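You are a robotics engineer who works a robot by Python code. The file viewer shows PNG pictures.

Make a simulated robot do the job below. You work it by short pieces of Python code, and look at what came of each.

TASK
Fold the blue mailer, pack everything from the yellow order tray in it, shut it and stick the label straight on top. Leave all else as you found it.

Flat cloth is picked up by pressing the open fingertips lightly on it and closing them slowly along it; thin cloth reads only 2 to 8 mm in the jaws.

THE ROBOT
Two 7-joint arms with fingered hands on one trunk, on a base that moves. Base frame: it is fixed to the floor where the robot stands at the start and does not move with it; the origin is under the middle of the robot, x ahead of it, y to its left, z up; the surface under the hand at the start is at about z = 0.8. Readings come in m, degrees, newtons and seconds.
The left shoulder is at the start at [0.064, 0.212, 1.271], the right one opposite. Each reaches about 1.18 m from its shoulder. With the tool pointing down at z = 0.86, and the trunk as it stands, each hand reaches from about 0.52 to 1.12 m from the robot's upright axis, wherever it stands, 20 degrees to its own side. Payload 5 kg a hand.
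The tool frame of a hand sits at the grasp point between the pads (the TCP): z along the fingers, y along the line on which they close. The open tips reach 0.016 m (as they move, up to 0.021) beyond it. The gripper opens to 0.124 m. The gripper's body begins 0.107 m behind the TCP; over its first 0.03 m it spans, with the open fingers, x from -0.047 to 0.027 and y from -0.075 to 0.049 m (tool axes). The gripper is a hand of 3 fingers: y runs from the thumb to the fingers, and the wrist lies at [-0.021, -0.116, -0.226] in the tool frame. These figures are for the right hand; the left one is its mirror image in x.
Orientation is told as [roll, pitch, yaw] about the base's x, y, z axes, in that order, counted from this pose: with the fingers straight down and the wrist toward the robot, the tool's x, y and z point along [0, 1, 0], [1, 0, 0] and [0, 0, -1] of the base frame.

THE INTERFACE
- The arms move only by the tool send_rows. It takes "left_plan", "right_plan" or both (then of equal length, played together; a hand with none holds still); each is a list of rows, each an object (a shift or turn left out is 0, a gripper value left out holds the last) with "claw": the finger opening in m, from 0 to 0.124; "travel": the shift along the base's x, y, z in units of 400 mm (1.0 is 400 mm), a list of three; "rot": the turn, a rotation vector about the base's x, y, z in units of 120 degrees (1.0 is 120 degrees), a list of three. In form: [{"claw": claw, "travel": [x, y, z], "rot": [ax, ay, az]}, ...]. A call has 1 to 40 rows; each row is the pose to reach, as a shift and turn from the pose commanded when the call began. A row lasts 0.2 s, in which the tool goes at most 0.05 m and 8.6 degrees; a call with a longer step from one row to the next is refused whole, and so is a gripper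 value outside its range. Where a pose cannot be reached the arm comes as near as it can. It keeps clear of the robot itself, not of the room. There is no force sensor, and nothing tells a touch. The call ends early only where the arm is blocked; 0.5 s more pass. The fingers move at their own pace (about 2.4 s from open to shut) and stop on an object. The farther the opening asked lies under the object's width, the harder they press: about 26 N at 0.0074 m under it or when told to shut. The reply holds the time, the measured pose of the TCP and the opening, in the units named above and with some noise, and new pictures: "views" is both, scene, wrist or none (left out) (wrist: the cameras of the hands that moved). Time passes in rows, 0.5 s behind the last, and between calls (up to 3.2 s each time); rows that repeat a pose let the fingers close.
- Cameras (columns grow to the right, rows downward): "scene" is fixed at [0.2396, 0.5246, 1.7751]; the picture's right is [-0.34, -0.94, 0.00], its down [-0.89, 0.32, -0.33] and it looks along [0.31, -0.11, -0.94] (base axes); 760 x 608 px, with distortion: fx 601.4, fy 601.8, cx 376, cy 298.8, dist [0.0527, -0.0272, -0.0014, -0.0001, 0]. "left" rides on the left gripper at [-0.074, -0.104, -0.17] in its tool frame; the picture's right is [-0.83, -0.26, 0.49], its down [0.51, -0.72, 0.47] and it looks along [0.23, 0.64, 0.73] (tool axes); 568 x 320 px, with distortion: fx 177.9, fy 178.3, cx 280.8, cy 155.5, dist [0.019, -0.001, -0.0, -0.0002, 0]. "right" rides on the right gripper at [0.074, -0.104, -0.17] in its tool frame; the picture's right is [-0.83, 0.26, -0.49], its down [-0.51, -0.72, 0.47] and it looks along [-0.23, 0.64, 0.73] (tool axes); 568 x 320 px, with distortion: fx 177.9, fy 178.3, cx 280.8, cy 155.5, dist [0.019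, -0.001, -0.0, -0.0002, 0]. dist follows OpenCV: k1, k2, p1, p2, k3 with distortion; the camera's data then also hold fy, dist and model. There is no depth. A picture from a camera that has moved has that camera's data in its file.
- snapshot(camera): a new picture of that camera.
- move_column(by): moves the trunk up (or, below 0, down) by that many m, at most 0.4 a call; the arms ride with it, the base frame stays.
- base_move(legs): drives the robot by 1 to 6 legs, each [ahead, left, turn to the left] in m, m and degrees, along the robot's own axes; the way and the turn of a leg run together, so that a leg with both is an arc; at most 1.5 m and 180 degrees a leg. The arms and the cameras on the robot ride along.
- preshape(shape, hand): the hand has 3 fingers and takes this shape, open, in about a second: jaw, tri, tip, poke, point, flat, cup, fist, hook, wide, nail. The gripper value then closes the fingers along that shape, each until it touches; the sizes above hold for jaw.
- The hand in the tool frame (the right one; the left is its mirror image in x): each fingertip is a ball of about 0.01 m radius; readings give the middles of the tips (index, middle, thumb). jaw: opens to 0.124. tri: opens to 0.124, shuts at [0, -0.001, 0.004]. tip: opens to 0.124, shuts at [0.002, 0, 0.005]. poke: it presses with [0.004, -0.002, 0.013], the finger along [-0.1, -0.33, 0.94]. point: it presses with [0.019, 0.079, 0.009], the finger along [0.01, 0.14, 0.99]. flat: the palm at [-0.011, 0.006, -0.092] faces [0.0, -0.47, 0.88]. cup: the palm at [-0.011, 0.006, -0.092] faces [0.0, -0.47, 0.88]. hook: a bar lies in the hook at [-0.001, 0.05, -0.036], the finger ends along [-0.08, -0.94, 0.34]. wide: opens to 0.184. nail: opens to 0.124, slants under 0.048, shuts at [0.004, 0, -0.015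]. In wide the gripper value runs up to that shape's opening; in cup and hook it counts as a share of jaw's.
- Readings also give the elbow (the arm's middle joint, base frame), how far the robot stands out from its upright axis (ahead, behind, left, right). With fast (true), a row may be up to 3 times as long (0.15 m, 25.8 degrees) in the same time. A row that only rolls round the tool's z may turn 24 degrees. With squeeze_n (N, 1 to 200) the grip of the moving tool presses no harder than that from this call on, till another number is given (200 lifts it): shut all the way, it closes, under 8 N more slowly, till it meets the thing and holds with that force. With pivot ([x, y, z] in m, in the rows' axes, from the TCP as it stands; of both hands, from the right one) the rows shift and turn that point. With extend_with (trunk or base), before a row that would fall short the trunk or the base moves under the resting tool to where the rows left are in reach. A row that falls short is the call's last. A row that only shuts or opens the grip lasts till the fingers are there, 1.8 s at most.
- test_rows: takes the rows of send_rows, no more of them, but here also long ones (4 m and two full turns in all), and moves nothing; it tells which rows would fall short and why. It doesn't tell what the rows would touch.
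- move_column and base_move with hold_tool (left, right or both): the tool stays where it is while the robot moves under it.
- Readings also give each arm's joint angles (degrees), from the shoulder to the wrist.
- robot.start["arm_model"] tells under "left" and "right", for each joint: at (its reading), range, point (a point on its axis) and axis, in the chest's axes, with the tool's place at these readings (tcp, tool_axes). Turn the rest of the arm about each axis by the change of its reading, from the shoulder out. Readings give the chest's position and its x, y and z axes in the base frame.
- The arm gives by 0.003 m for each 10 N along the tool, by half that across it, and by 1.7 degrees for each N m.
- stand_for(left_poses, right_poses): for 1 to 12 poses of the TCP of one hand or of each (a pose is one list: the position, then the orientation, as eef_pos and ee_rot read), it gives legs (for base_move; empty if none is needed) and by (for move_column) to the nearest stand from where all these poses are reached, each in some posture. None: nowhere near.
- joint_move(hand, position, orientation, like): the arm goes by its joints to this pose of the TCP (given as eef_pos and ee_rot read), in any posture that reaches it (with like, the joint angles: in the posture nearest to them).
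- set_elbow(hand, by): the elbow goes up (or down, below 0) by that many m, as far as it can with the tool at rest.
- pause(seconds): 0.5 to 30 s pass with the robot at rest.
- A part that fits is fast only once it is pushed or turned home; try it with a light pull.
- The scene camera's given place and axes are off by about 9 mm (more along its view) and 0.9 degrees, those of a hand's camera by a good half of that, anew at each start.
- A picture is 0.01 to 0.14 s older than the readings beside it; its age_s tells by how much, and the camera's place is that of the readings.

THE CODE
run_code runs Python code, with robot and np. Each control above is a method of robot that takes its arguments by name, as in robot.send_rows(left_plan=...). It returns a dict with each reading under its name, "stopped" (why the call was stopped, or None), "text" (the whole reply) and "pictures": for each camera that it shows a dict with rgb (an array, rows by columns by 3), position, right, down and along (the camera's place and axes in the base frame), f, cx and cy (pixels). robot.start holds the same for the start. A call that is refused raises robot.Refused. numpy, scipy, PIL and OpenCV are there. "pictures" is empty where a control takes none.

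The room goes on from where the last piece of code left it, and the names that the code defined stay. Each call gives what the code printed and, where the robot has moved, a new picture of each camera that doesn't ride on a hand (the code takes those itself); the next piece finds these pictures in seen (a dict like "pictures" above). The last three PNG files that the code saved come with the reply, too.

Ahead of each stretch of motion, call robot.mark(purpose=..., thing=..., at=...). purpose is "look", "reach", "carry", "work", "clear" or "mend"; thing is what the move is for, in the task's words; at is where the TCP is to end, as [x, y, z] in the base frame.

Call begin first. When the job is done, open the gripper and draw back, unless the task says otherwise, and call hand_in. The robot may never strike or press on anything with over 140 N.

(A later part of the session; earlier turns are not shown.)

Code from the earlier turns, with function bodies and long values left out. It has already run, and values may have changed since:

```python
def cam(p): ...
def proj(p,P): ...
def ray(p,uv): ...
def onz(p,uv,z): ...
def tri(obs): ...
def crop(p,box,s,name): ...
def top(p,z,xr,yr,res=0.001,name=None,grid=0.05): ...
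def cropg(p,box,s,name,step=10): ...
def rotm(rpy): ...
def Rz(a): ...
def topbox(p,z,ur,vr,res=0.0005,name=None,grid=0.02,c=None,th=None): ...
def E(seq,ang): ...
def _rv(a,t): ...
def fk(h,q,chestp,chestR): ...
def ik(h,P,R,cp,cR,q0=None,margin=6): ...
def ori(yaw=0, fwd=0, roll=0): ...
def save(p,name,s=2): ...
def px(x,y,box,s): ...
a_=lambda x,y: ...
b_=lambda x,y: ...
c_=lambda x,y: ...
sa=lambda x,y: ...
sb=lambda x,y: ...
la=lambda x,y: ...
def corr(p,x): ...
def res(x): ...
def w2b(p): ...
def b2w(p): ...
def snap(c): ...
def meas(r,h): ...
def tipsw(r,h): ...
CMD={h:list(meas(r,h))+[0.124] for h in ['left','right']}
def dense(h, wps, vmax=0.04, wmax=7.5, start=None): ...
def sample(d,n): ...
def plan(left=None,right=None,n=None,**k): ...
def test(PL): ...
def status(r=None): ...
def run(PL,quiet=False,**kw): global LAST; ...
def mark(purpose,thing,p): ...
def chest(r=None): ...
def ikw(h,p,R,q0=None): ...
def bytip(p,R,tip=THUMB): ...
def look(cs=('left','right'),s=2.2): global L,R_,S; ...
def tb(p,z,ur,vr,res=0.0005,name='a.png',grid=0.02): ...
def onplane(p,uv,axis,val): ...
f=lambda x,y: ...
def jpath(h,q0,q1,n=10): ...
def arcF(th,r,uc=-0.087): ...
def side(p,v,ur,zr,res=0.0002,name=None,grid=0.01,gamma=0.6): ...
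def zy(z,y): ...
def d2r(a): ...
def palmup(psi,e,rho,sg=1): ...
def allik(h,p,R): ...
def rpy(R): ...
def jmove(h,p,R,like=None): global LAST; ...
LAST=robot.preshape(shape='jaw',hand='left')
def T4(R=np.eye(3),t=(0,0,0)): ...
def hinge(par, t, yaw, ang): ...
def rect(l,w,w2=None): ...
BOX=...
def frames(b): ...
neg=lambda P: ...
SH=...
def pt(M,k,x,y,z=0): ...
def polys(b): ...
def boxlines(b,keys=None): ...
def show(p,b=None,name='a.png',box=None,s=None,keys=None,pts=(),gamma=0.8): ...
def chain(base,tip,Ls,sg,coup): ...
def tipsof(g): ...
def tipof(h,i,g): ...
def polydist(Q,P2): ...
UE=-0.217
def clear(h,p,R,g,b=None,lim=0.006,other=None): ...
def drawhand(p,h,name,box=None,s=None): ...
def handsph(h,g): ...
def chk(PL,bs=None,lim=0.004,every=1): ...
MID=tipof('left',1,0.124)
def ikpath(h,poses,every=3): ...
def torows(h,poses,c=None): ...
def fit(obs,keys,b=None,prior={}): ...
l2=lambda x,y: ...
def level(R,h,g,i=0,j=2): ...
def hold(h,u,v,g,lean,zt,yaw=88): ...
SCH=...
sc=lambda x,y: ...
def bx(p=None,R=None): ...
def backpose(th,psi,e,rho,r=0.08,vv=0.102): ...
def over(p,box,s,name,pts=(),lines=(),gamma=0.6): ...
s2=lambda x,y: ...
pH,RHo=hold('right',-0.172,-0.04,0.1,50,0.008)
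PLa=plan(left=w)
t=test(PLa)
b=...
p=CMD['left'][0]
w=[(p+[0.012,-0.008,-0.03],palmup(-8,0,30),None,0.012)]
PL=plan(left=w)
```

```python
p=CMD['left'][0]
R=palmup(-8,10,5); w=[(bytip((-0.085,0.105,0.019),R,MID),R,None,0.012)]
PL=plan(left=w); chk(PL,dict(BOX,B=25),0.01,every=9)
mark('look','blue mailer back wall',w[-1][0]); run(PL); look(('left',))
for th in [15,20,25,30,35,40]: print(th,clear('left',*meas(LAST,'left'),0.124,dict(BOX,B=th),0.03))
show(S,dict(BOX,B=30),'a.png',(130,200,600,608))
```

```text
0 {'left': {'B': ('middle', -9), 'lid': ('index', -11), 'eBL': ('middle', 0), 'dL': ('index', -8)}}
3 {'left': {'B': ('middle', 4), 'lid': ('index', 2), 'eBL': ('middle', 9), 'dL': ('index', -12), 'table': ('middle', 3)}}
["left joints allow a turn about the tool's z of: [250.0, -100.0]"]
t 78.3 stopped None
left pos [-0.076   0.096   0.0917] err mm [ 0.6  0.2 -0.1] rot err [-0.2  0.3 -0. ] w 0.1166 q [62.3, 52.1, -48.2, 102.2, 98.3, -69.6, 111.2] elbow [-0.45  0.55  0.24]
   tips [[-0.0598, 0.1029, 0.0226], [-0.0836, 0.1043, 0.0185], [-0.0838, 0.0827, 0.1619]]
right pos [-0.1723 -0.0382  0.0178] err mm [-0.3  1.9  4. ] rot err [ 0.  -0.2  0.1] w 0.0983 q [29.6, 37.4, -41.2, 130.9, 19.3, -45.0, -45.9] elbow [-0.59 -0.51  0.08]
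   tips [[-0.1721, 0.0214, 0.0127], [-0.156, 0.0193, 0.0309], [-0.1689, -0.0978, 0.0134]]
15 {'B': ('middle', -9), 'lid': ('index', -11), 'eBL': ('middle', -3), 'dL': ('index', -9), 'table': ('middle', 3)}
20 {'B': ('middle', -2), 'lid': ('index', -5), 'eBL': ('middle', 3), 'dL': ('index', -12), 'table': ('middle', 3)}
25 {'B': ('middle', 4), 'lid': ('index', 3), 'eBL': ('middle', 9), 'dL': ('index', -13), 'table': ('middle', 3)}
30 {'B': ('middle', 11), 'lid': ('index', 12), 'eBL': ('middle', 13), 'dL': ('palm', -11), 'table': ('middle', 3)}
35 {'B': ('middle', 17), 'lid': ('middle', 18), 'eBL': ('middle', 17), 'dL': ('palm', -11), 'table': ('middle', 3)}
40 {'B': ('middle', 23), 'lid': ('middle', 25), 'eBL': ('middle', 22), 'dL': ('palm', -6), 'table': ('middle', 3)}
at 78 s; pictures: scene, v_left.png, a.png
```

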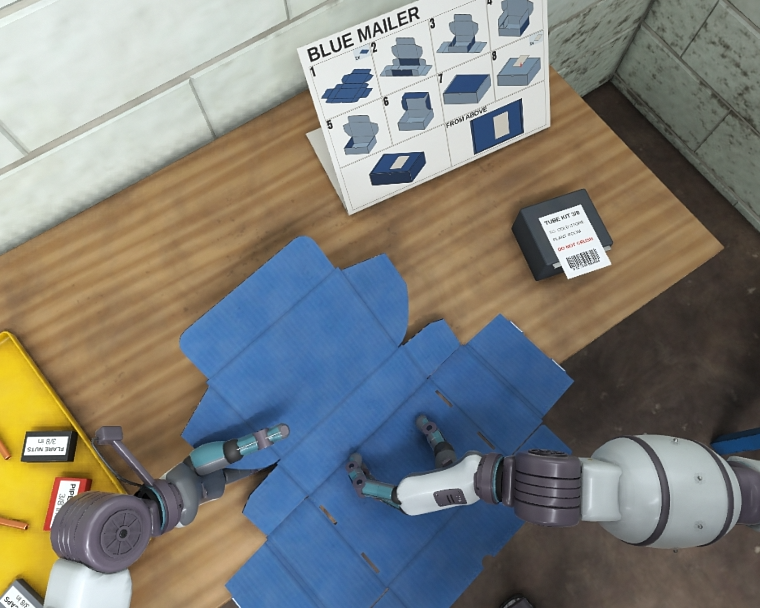

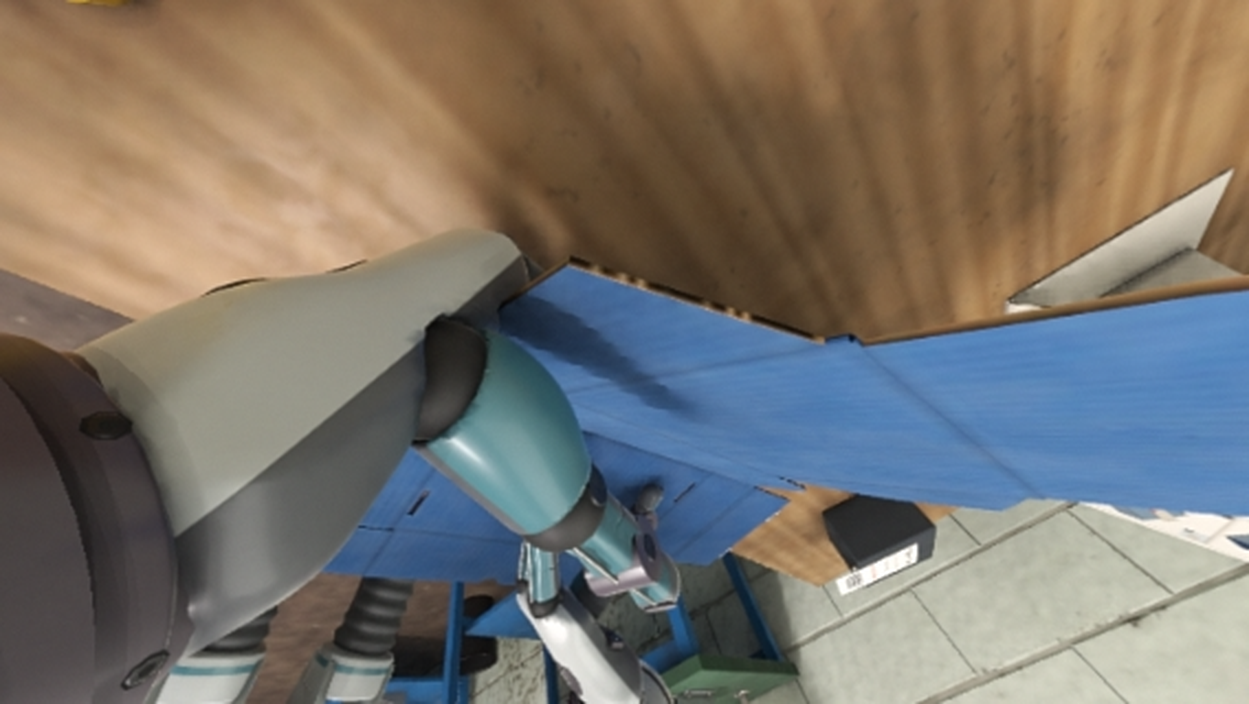

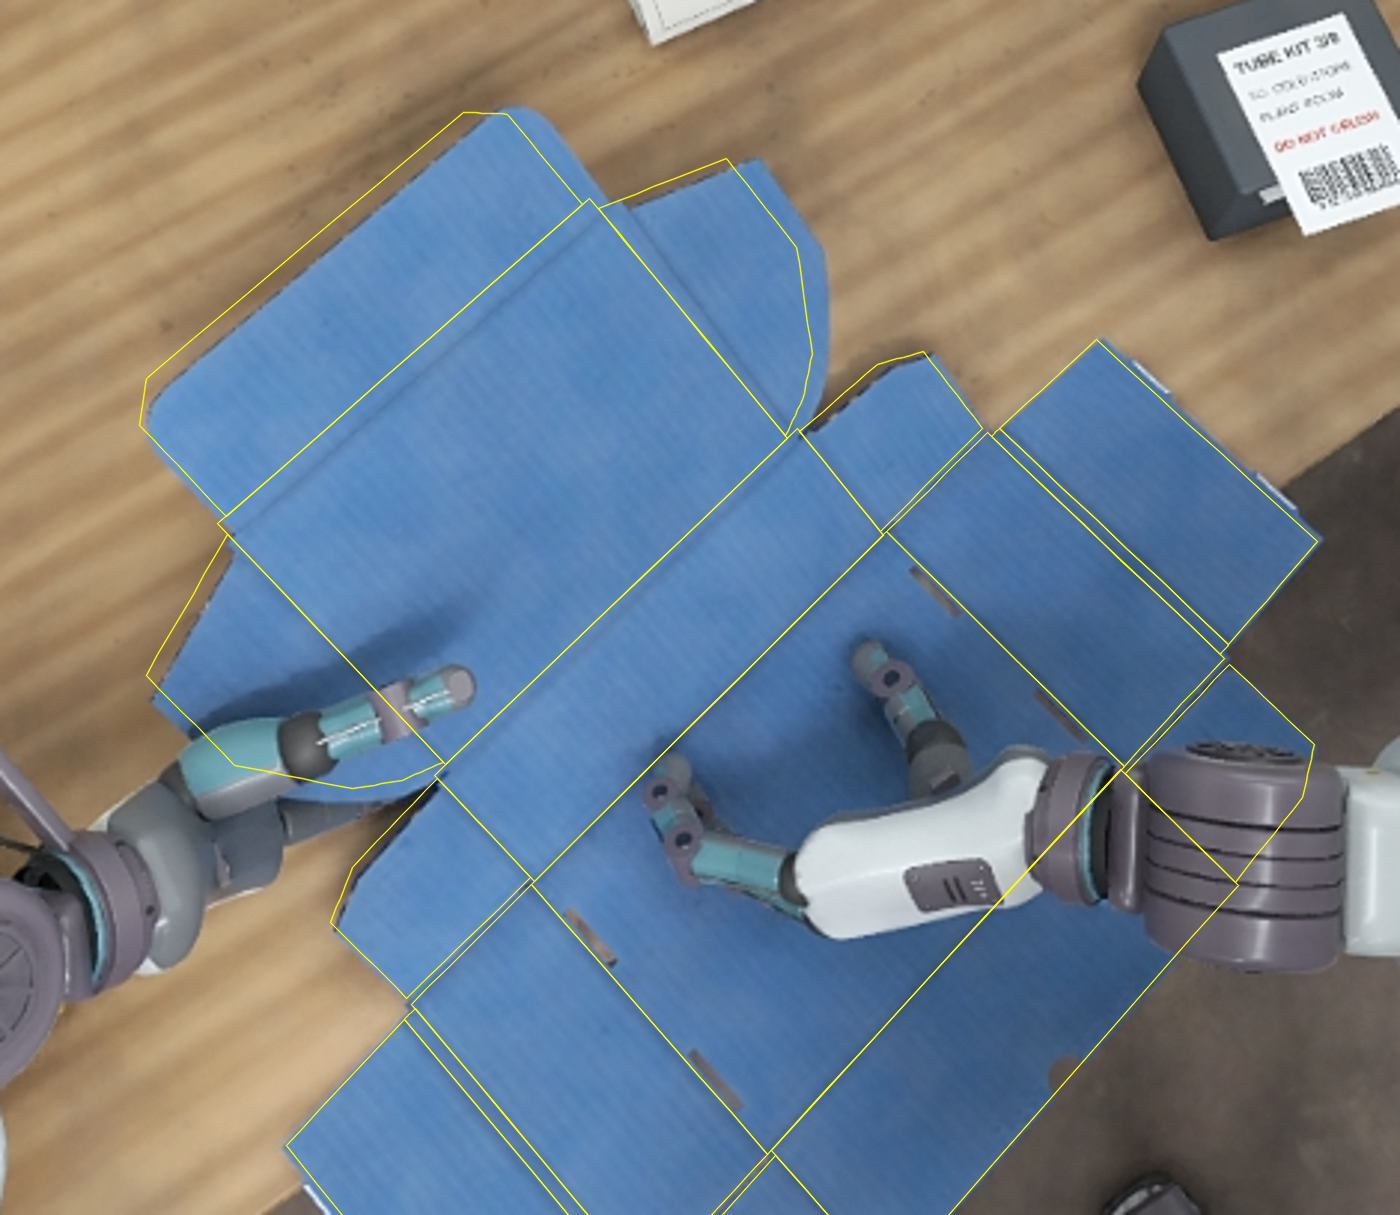

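```python
s3=lambda x,y:px(x,y,(130,200),1400/470)
b=fit([(S,('eBR',0.083,0.062),s3(932,354)),(S,('dL',0.071,-0.137),s3(151,702)),(S,('dR',0.071,0.137),s3(761,158)),(S,('lid',0.169,-0.122),s3(616,200)),(S,('lid',0.169,0.122),s3(227,542)),(S,('eBL',0.083,-0.062),s3(337,929)),
  (L,('dL',0.071,-0.137),l2(572,259)),(L,('lid',0.169,0.122),l2(852,336))],['B','lid','dL'],dict(BOX,B=41))
print(clear('left',*meas(LAST,'left'),0.124,b,0.03))
show(L,b,'a.png',(150,80,400,240)); crop(S,(170,400,300,530),9,'b.png'); drawhand(S,'left','c.png',(120,380,320,560))
```

```text
{'B': 39.4, 'lid': 0.3, 'dL': 2.1} res [0.1 1.5 1.7 1.8 2.  1.  2.1 2.2]
{'B': ('middle', 23), 'lid': ('middle', 24), 'eBL': ('middle', 22), 'dL': ('palm', -5), 'table': ('middle', 3)}
at 78 s; pictures: a.png, b.png, c.png
```

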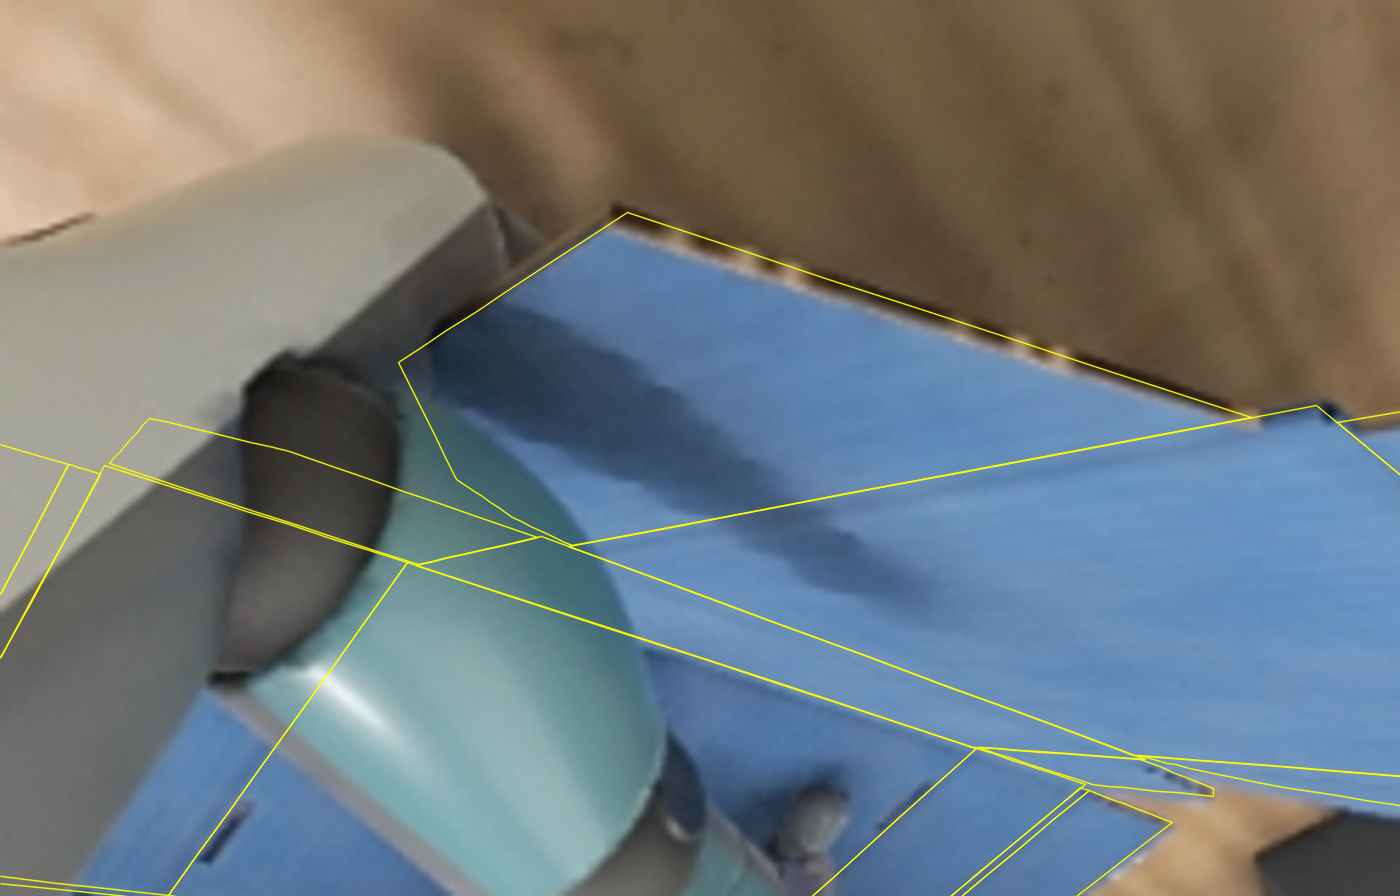

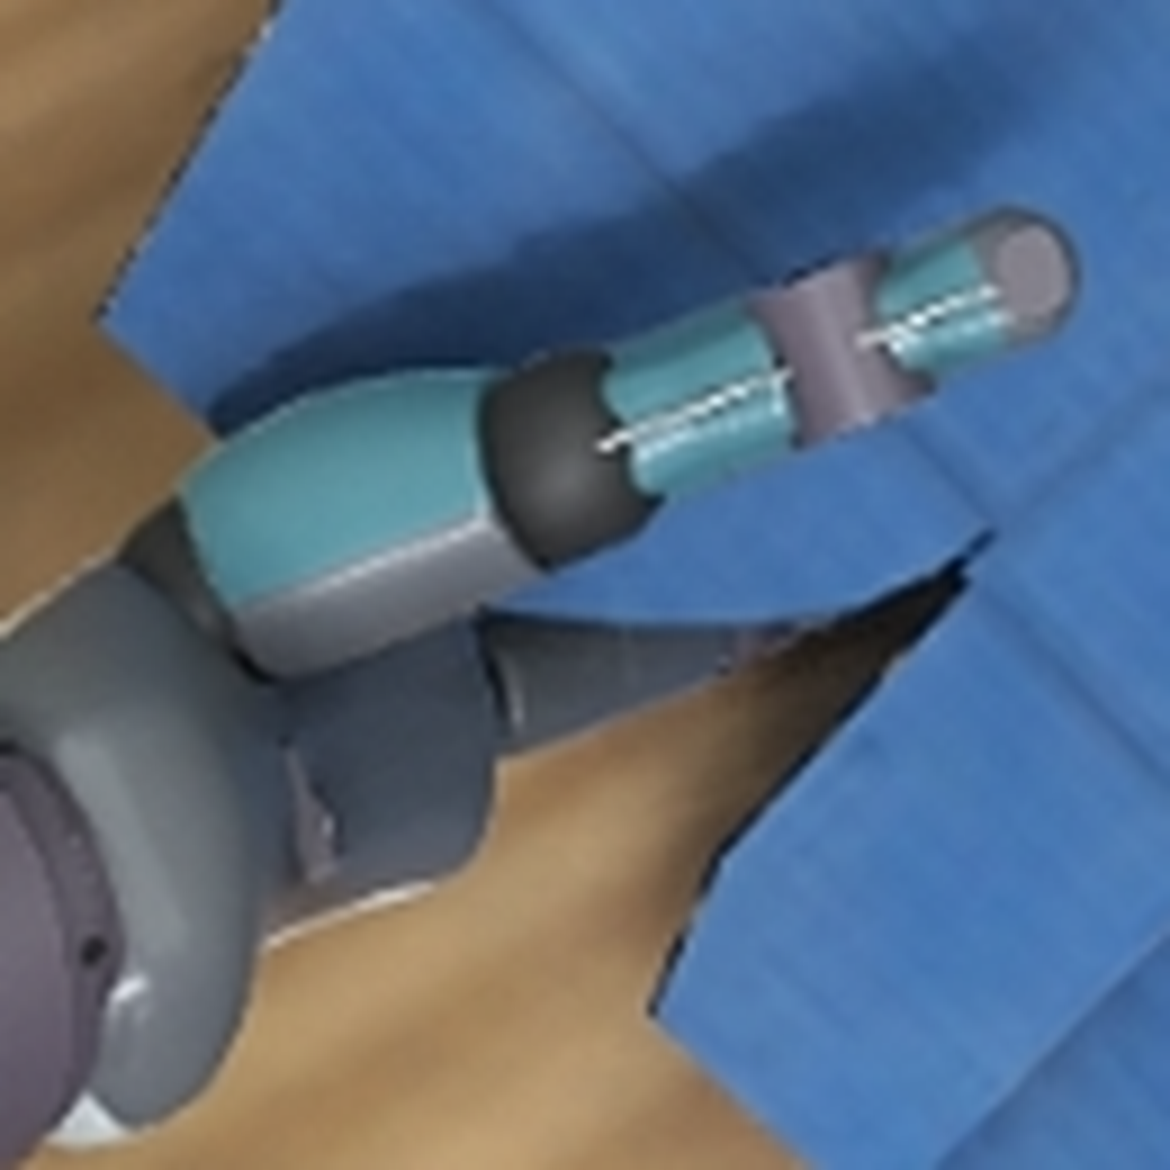

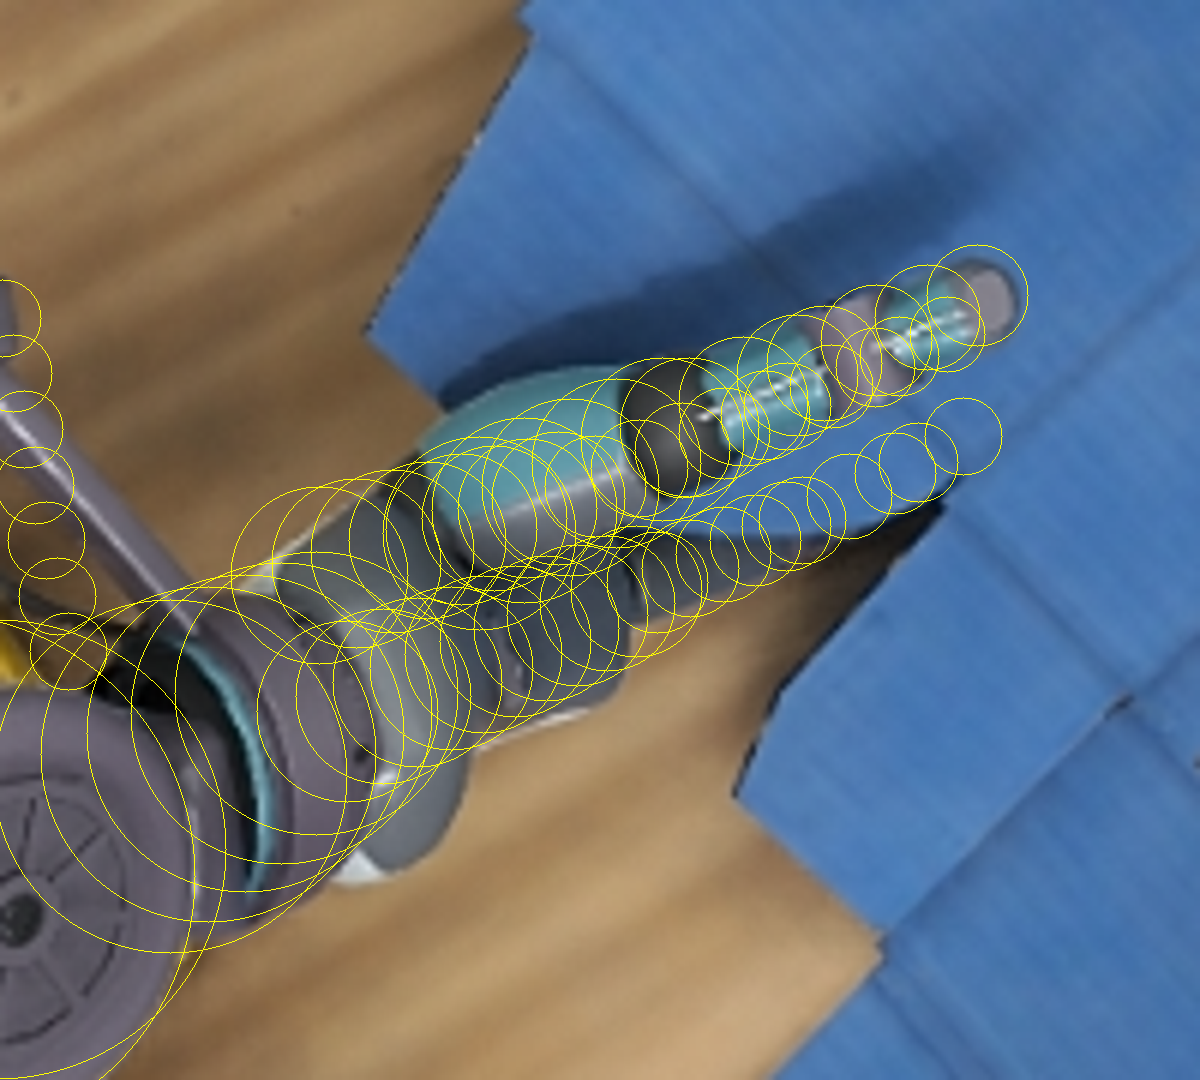

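```python
BOX.update(B=39,lid=0,dL=0)
p,R,g=CMD['left']
PL=plan(left=[(p+[0.0,0.05,0.006],None,None,0.02),(p+[0.02,0.15,0.01],None,None,0.03)],right=[(CMD['right'][0]+[0,0,0.0062],None,None,0.004)])
mark('clear','blue mailer lid',PL['left'][-1][0]); run(PL); look(())
show(S,BOX,'a.png',(130,200,600,608))
```

```text
["left joints allow a turn about the tool's z of: [190.0, -90.0]", "right joints allow a turn about the tool's z of: [50.0, -210.0]"]
t 80.1 stopped None
left pos [-0.0561  0.2451  0.1032] err mm [ 0.4 -0.6  1.4] rot err [-0.1  0.1 -0.1] w 0.1166 q [61.6, 59.8, -43.7, 92.5, 108.1, -76.3, 96.0] elbow [-0.48  0.59  0.28]
   tips [[-0.0398, 0.2521, 0.0341], [-0.0636, 0.2535, 0.03], [-0.0642, 0.2318, 0.1733]]
right pos [-0.1727 -0.0386  0.0197] err mm [-0.6  1.6 -0.3] rot err [-0.2  0.2  0.1] w 0.0994 q [30.0, 37.4, -41.0, 131.3, 19.6, -46.0, -45.7] elbow [-0.59 -0.51  0.08]
   tips [[-0.1724, 0.0208, 0.0137], [-0.1563, 0.019, 0.0325], [-0.1707, -0.0994, 0.0139]]
at 80 s; pictures: scene, a.png
```

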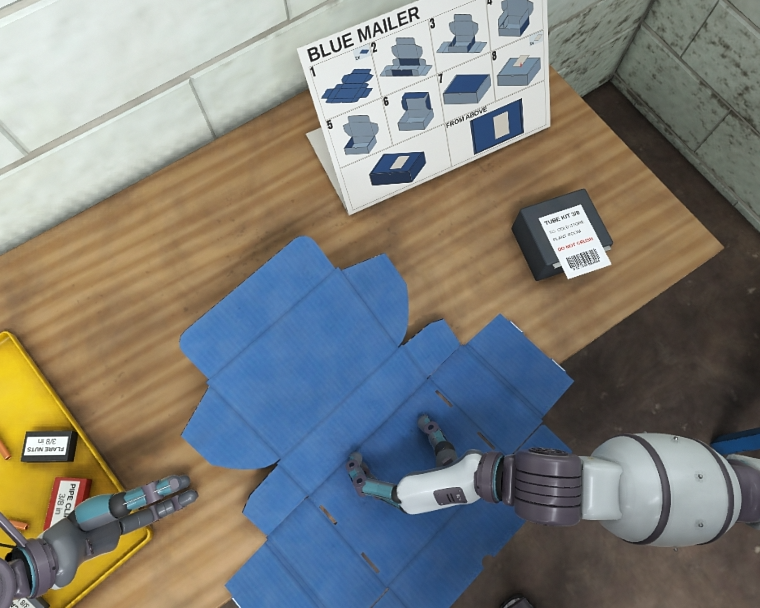

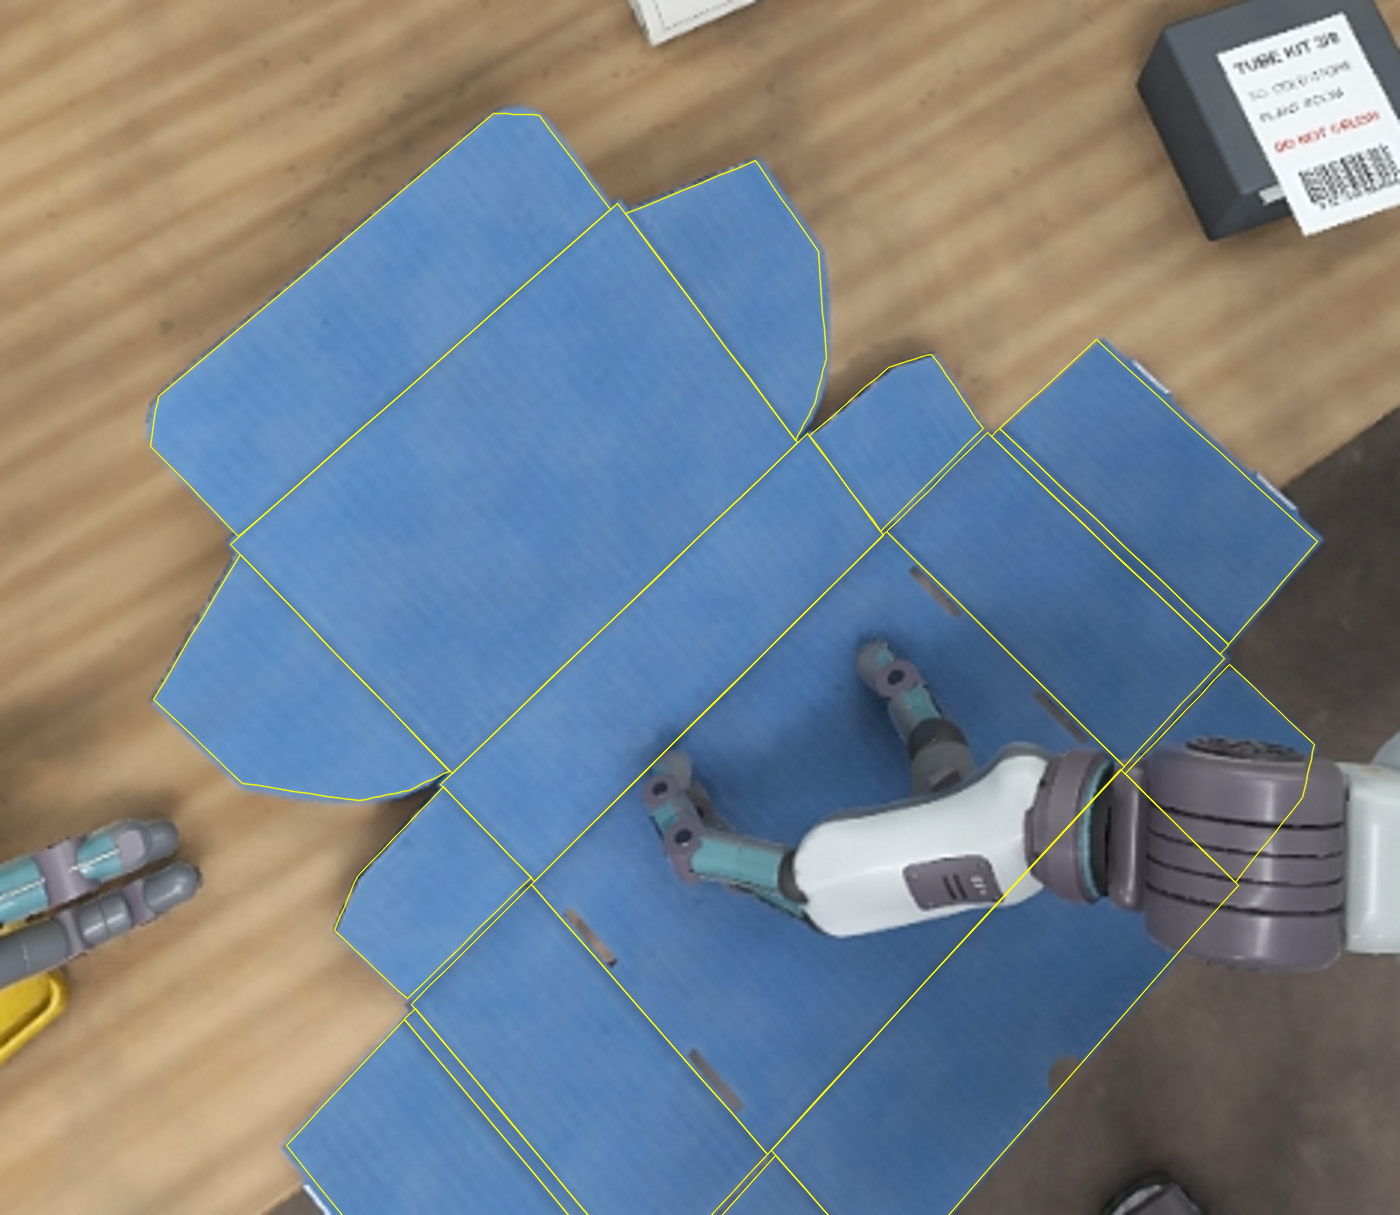

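```python
p,R,g=CMD['right']; pl,Rl,_=CMD['left']
R2=E('z',0.6)@R
PL=plan(right=[(p+[0.02,0.003,0.0005],R2,None,0.01),(p+[0.089,0.02,0.0005],R2,None,0.01)],left=[(pl+[0.02,0.0,-0.02],None,0.02)])
mark('mend','blue mailer',PL['right'][-1][0]); run(PL); look(())
show(S,dict(BOX,u=-0.165,v=-0.02,yaw=0),'a.png',(130,170,600,608))
```

```text
["left joints allow a turn about the tool's z of: [180.0, -80.0]", "right joints allow a turn about the tool's z of: [60.0, -230.0]"]
t 82.7 stopped None
left pos [-0.0362  0.2447  0.0803] err mm [ 0.4 -1.1 -1.5] rot err [-0.1  0.1 -0.3] w 0.0236 q [62.5, 56.6, -44.4, 87.5, 106.8, -77.2, 93.6] elbow [-0.46  0.58  0.27]
   tips [[-0.0253, 0.2417, 0.0583], [-0.0496, 0.2456, 0.0585], [-0.0389, 0.2373, 0.1017]]
right pos [-0.0827 -0.0194  0.0214] err mm [0.3 0.8 0.9] rot err [-0.2  0.1 -0. ] w 0.0995 q [40.5, 33.1, -43.0, 120.6, 26.8, -45.3, -49.5] elbow [-0.52 -0.48  0.08]
   tips [[-0.0841, 0.0403, 0.0149], [-0.0669, 0.0384, 0.0342], [-0.0806, -0.0804, 0.0156]]
at 83 s; pictures: scene, a.png
```

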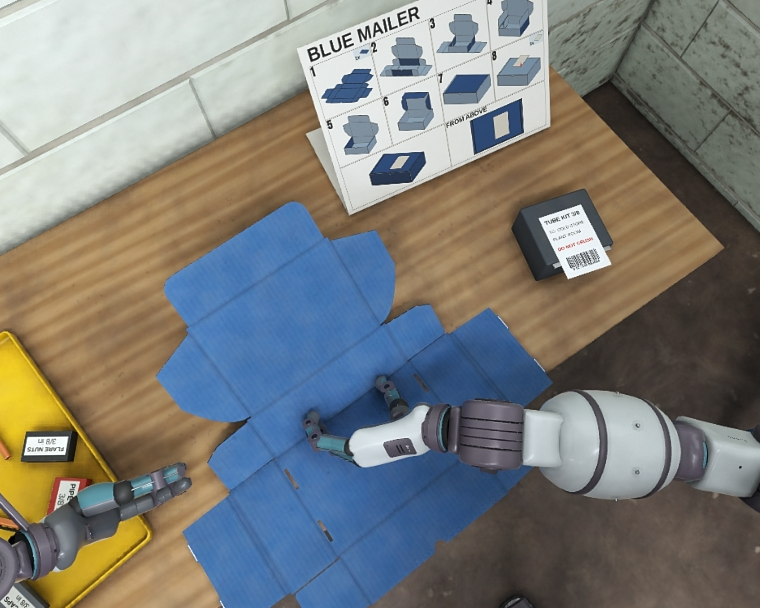

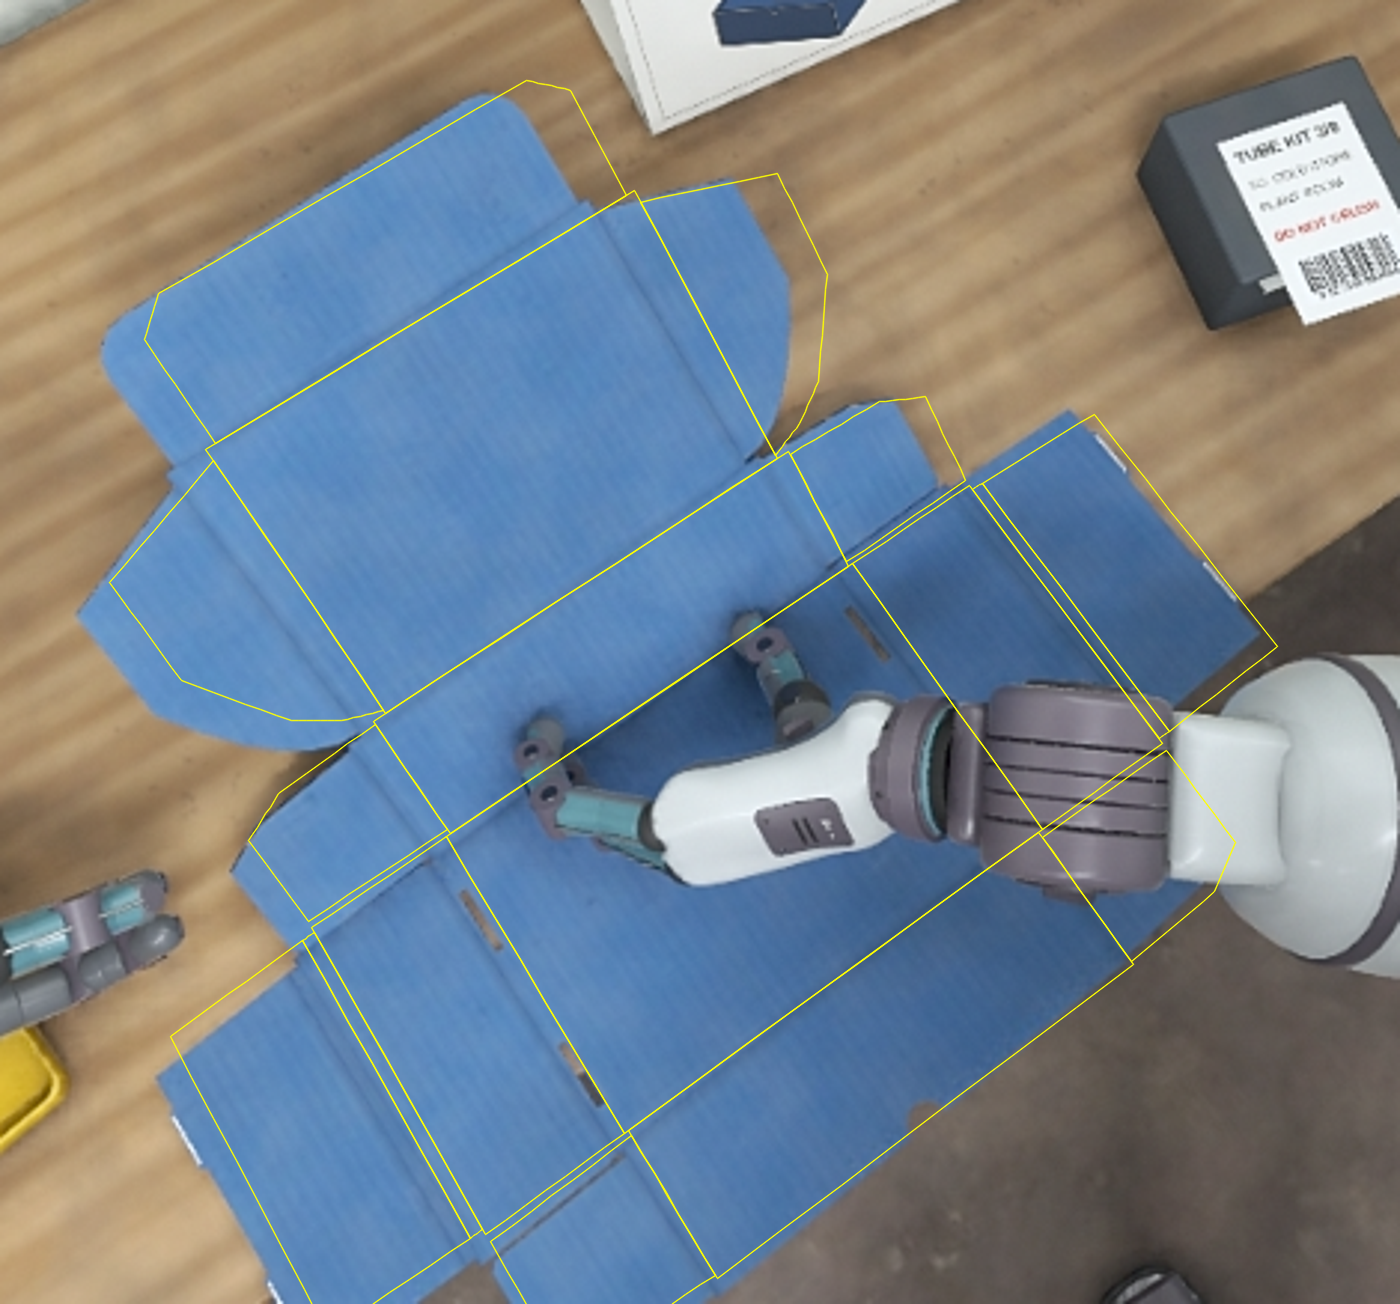

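```python
s4=lambda x,y:px(x,y,(130,170),1400/470)
b=fit([(S,('iR',0.078,0.081),s4(1069,409)),(S,('iR',0.078,-0.081),s4(1260,633)),(S,('eBR',0.083,0.062),s4(897,401)),(S,('iL',0.078,-0.081),s4(156,1077)),(S,('eBL',0.083,-0.062),s4(230,874)),
  (S,('dL',0.071,-0.137),s4(77,613)),(S,('dR',0.071,0.137),s4(736,181)),(S,('lid',0.169,0.122),s4(168,470)),
  (S,('base',0.046,0.127),s4(481,921)),(S,('base',-0.046,0.127),s4(580,1074)),(S,('base',0.046,-0.127),s4(867,633))],['u','v','yaw','B'],BOX)
BOX.update(b)
def armsph(h,q):
    c,cR_=chest(); _,_,P=fk(h,q,c,cR_); el,wr=P[3],P[5]
    ts=[0.15,0.25,0.35,0.45,0.6,0.8,1.0]; rs=[0.045,0.065,0.078,0.07,0.045,0.045,0.06]
    return np.array([wr+(el-wr)*t_ for t_ in ts]),np.array(rs)
def sphclear(W,rad,b,keys=None):
    M=frames(b); return np.min([polydist((W-M[k][:3,3])@M[k][:3,:3],SH[k])-rad-0.001 for k in (keys or SH)],axis=0)
def envclear(W,rad):
    d=np.hypot(np.maximum(UE-W[:,0],0),np.maximum(W[:,2],0))-rad
    dt=np.linalg.norm(np.c_[np.maximum(-0.17-W[:,0],0),np.maximum(0.33-W[:,1],0),np.maximum(W[:,2]-0.04,0)],axis=1)-rad
    return np.minimum(d,dt)
def wallpush(h,g,R,b,key,x,y,extra=0.0):
    # TCP such that the nearest tip touches the outer face of panel key near (x,y)
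    M=frames(b)[key]; n=-M[:3,2]; Tt=np.array([tipof(h,i,g) for i in range(3)])@R.T; off=Tt@n; k=off.argmin()
    return pt({key:M},key,x,y)+n*(0.0115-extra)-Tt[k]
pHo,RHo=hold('right',-0.2,-0.0,0.09,58,0.008); HO=(pHo,RHo,0.09)
print(ikw('right',pHo,RHo),[clear('right',*HO,dict(BOX,B=th),0.003) for th in (130,140,150)])
G=0.004
C,rad,nm=handsph('left',G); far=C[:,2]<-0.018
for th,vv in [(40,0.085),(60,0.065),(80,0.05),(100,0.04),(120,0.04),(150,0.04)]:
    bb=dict(BOX,B=th); out=[]
    for psi in [-40,-30,-20,-10,0,10]:
        for e in [-10,0,10,20,30,45]:
            for rho in [-30,-15,0,20,40,60,90]:
                R=palmup(psi,e,rho); p=wallpush('left',G,R,bb,'B',0.072,vv); W=C@R.T+p
                cl=min(sphclear(W[far],rad[far],bb,['B','lid','tuck','dL','eBL','oL','iL']).min(),envclear(W,rad).min()-0.004)
                out.append((min(cl,0.004)*1000-0.01*abs(psi)-0.01*abs(rho-30)-0.005*abs(e-15),cl,psi,e,rho,p,R))
    out.sort(key=lambda o:-o[0]); print('th',th)
    for o in out[:3]:
        q=ikw('left',o[5],o[6]); Wa,ra=armsph('left',q[0]); print('  ',round(o[1]*1000),o[2:5],q[0],q[1],'arm',round(sphclear(Wa,ra,bb).min()*1000),round(envclear(Wa,ra).min()*1000))
```

```text
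{'u': -0.1656, 'v': -0.0104, 'yaw': 2.2, 'B': 36.5} res [1.5 2.1 1.2 1.7 1.3 1.1 1.1 2.2 0.4 0.6 0.4]
(array([ 28.,  36., -49., 132.,  -1., -40., -37.]), np.float64(0.0), np.float64(0.0), array([-0.61, -0.49,  0.07])) [{'base': ('thumb', -7), 'table': ('thumb', -5)}, {'base': ('thumb', -7), 'table': ('thumb', -5)}, {'base': ('thumb', -7), 'tuck': ('wrist', -20), 'table': ('thumb', -5)}]
th 40
   -6 (0, 20, 60) [ 43.  41. -31. 102.  70. -43.  70.] 0.0 arm 77 49
   -8 (0, 30, 40) [ 53.  45. -42. 105.  59. -58.  98.] 0.0 arm 116 83
   -8 (-10, 20, 60) [ 48.  41. -33.  96.  82. -50.  58.] 0.0 arm 88 42
th 60
   8 (-20, 0, -15) [ 80.  38. -67.  72. 119. -85. 101.] 0.0 arm 58 93
   8 (-30, 0, -15) [ 85.  34. -74.  65. 122. -92.  91.] 0.0 arm 35 97
   6 (-20, 10, -30) [ 90.  36. -80.  70. 121. -90. 115.] 0.0 arm 36 132
th 80
   6 (-20, -10, 20) [ 56.  38. -38.  85. 111. -74.  79.] 0.0 arm 83 30
   8 (-30, 0, 20) [ 70.  40. -55.  82. 112. -77.  76.] 0.0 arm 63 77
   5 (-10, 0, 0) [ 67.  44. -53.  91. 108. -70. 106.] 0.0 arm 70 91
th 100
   6 (-10, 0, 20) [ 54.  45. -42. 101.  98. -60.  96.] 0.0 arm 75 74
   14 (-20, 10, 20) [ 69.  47. -57.  99.  99. -65.  94.] 0.0 arm 54 115
   13 (-20, 20, 20) [ 77.  49. -66. 103.  92. -64. 101.] 0.0 arm 47 150
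th 120
   4 (0, 30, 20) [ 63.  47. -51. 119.  62. -73. 131.] 0.0 arm 52 165
   8 (-10, 10, 40) [ 48.  48. -40. 112.  82. -51.  90.] 0.0 arm 63 105
   5 (-10, 20, 20) [ 68.  51. -59. 112.  81. -61. 115.] 0.0 arm 59 144
th 150
   5 (0, 30, 40) [ 41.  43. -35. 125.  46. -68. 109.] 0.0 arm 69 152
   7 (0, 45, 20) [ 70.  46. -63. 124.  50. -83. 137.] 0.0 arm 100 186
   15 (0, 45, 40) [ 55.  46. -50. 128.  37. -76. 114.] 0.0 arm 85 176
at 83 s; pictures: none, as the robot has not moved
```

```python
pHo,RHo=hold('right',-0.2,-0.005,0.09,60,0.0075,yaw=90); HO=(pHo,RHo,0.09)
SC2={60:(-20,0,-15,0.065),70:(-20,0,-5,0.055),80:(-20,2,5,0.045),100:(-18,10,20,0.03),120:(-10,22,28,0.025),135:(-4,32,34,0.025),150:(0,42,38,0.025),165:(0,52,38,0.025),175:(0,56,38,0.025)}
def bpose(th,extra=0.0,key=None):
    a=SC2[key or th]; R=E('z',BOX['yaw'])@palmup(*a[:3]); return wallpush('left',G,R,dict(BOX,B=th),'B',0.07,a[3],extra),R
p60,R60=bpose(60)
ent=[(p60+[0.1,0.13,0.012],R60,G),(p60+[0.115,0.01,0.003],R60),(p60,R60,None,0.02)]
PLe=plan(left=ent,right=[(CMD['right'][0]+[-0.012,0,0.008],None,None,0.012),(pHo+[0,0,0.016],RHo,0.09,0.03),(pHo,None,None,0.006)])
def minang(h,p,R,g,key='B',lo=36,hi=180,keys=('B','lid','tuck','dL','eBL')):
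    C,rad,nm=handsph(h,g); W=C@R.T+p
    for th in range(lo,hi,2):
        if sphclear(W,rad,dict(BOX,**{key:th}),keys).min()>-0.001: return th
for i,(p,R,g) in enumerate(PLe['left']):
    C,rad,nm=handsph('left',g); print(i,p.round(3),minang('left',p,R,g),round(envclear(C@R.T+p,rad).min()*1000),clear('left',p,R,g,BOX,0.0))
t=test(PLe)
for th in SC2:
    p,R=bpose(th); C,rad,nm=handsph('left',G); W=C@R.T+p; far=C[:,2]<-0.018; q=ikw('left',p,R); Wa,ra=armsph('left',q[0])
    print(th,round(sphclear(W[far],rad[far],dict(BOX,B=th)).min()*1000),round(envclear(W,rad).min()*1000),q[0],round(sphclear(Wa,ra,dict(BOX,B=th)).min()*1000),clear('right',*HO,dict(BOX,B=th),0.003))
```

```text
0 [-0.003  0.23   0.08 ] 36 -1 {}
1 [0.031 0.214 0.078] 36 8 {}
2 [0.064 0.197 0.077] 36 19 {}
3 [0.085 0.172 0.074] 36 21 {}
4 [0.089 0.135 0.072] 36 18 {}
5 [0.094 0.098 0.069] 36 16 {}
6 [0.094 0.068 0.067] 36 13 {}
7 [0.076 0.067 0.066] 36 13 {}
8 [0.057 0.065 0.066] 38 12 {'lid': ('thumb', -1), 'dL': ('palm', -5)}
9 [0.038 0.063 0.065] 42 12 {'lid': ('thumb', -12), 'dL': ('palm', -13)}
10 [0.02  0.062 0.065] 46 11 {'lid': ('thumb', -15), 'dL': ('thumb', -20)}
11 [0.001 0.06  0.064] 50 11 {'B': ('middle', -9), 'lid': ('middle', -9), 'dL': ('thumb', -22)}
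12 [-0.017  0.059  0.064] 60 10 {'B': ('middle', -11), 'lid': ('index', -10), 'eBL': ('palm', -5), 'dL': ('palm', -16)}
every row is in reach
left fingertips at the last pose, as now bent (base frame): [[0.455, 0.597, 0.841], [0.432, 0.599, 0.848], [0.457, 0.598, 0.886]]
right fingertips at the last pose, as now bent (base frame): [[0.274, 0.556, 0.807], [0.287, 0.557, 0.829], [0.306, 0.439, 0.807]]
60 10 10 [ 78.  39. -66.  74. 119. -84. 103.] 63 {'base': ('thumb', -8), 'table': ('thumb', -6)}
70 12 17 [ 74.  41. -60.  81. 114. -78. 100.] 63 {'base': ('thumb', -8), 'table': ('thumb', -6)}
80 12 23 [ 70.  43. -57.  88. 109. -72.  97.] 60 {'base': ('thumb', -8), 'table': ('thumb', -6)}
100 12 34 [ 67.  47. -56. 101.  96. -61.  99.] 46 {'base': ('thumb', -8), 'table': ('thumb', -6)}
120 8 41 [ 61.  48. -51. 115.  70. -62. 114.] 42 {'base': ('thumb', -8), 'table': ('thumb', -6)}
135 9 41 [ 53.  44. -45. 123.  50. -71. 118.] 43 {'base': ('thumb', -8), 'table': ('thumb', -6)}
150 11 33 [ 52.  42. -48. 127.  36. -78. 118.] 61 {'base': ('thumb', -8), 'tuck': ('wrist', -11), 'table': ('thumb', -6)}
165 14 20 [ 59.  43. -58. 128.  30. -83. 118.] 105 {'base': ('thumb', -8), 'lid': ('thumb', -21), 'tuck': ('palm', -15), 'table': ('thumb', -6)}
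175 14 9 [ 60.  42. -61. 128.  27. -84. 116.] 132 {'base': ('thumb', -8), 'lid': ('thumb', -12), 'tuck': ('cam', -18), 'table': ('thumb', -6)}
at 83 s; pictures: scene
```

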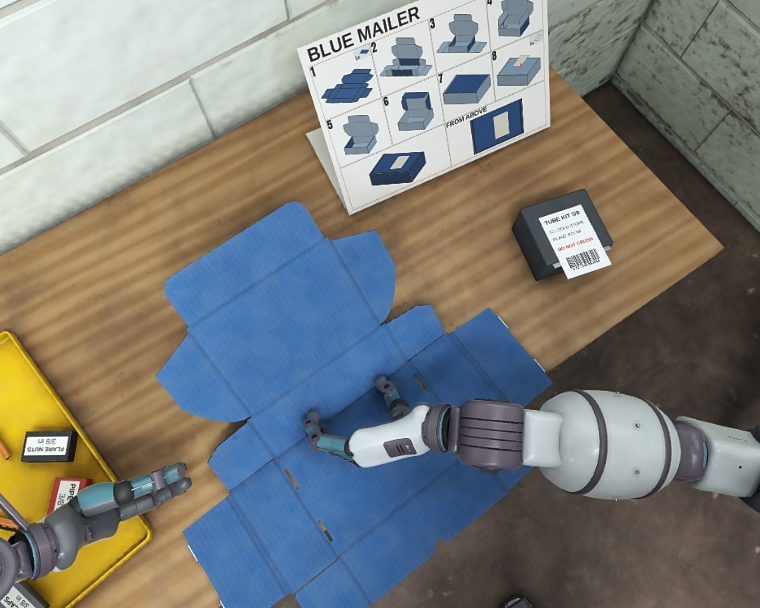

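```python
PLe=plan(left=[(p60+[0.09,0.13,0.015],R60,G),(p60+[0.11,0.01,0.003],R60)],right=[(CMD['right'][0]+[-0.012,0,0.008],None,None,0.012),(pHo+[0,0,0.016],RHo,0.09,0.03),(pHo,None,None,0.006)])
mark('reach','blue mailer back wall',PLe['left'][-1][0]); run(PLe)
w=[(p60,R60,None,0.022)]+[bpose(th,0.002)+(None,0.011) for th in [70,80,100,120,135,150]]
PL=plan(left=w,wmax=6); t=test(PL)
if 'every row' in t['text']:
    mark('work','blue mailer back wall',w[-1][0]); run(PL); look()
    show(S,dict(BOX,B=150),'a.png',(130,280,600,608))
```

```text
["left joints allow a turn about the tool's z of: [150.0, -20.0]", "right joints allow a turn about the tool's z of: [50.0, -190.0]"]
t 85.1 stopped None
left pos [0.0936 0.0681 0.0664] err mm [ 0.8 -0.4 -0.2] rot err [-0.3 -0.2  0. ] w 0.0044 q [82.8, 23.2, -53.1, 43.3, 106.6, -98.5, 92.9] elbow [-0.26  0.35  0.25]
   tips [[0.098, 0.0617, 0.0538], [0.075, 0.0685, 0.0597], [0.0962, 0.0648, 0.0784]]
right pos [-0.2    -0.0047  0.0164] err mm [1.1 0.5 3.2] rot err [-0.1 -0.3 -0. ] w 0.0918 q [21.6, 32.6, -42.2, 131.8, 4.0, -37.7, -48.8] elbow [-0.65 -0.47  0.05]
   tips [[-0.1996, 0.051, 0.0108], [-0.1885, 0.0494, 0.0307], [-0.1957, -0.0606, 0.0127]]
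every row is in reach
left fingertips at the last pose, as now bent (base frame): [[0.366, 0.525, 0.858], [0.346, 0.532, 0.845], [0.345, 0.514, 0.867]]
["left joints allow a turn about the tool's z of: [360.0, -70.0]"]
t 89.4 stopped None
left pos [-0.134   0.0078  0.0666] err mm [-1.2  1.6  4.4] rot err [-1.1 -0.  -0.2] w 0.0021 q [61.2, 47.9, -58.6, 127.2, 39.0, -71.4, 125.0] elbow [-0.44  0.52  0.21]
   tips [[-0.1199, 0.0053, 0.0628], [-0.1372, 0.0159, 0.049], [-0.1438, -0.0012, 0.0703]]
right pos [-0.201  -0.006   0.0177] err mm [ 0.  -0.8  4.5] rot err [-0.7 -0.6 -0.1] w 0.091 q [21.8, 32.7, -42.3, 132.0, 3.9, -38.2, -49.0] elbow [-0.65 -0.47  0.05]
   tips [[-0.2007, 0.0483, 0.0112], [-0.1895, 0.0483, 0.0314], [-0.1989, -0.0635, 0.0125]]
at 89 s; pictures: scene, v_left.png, v_right.png, a.png
```

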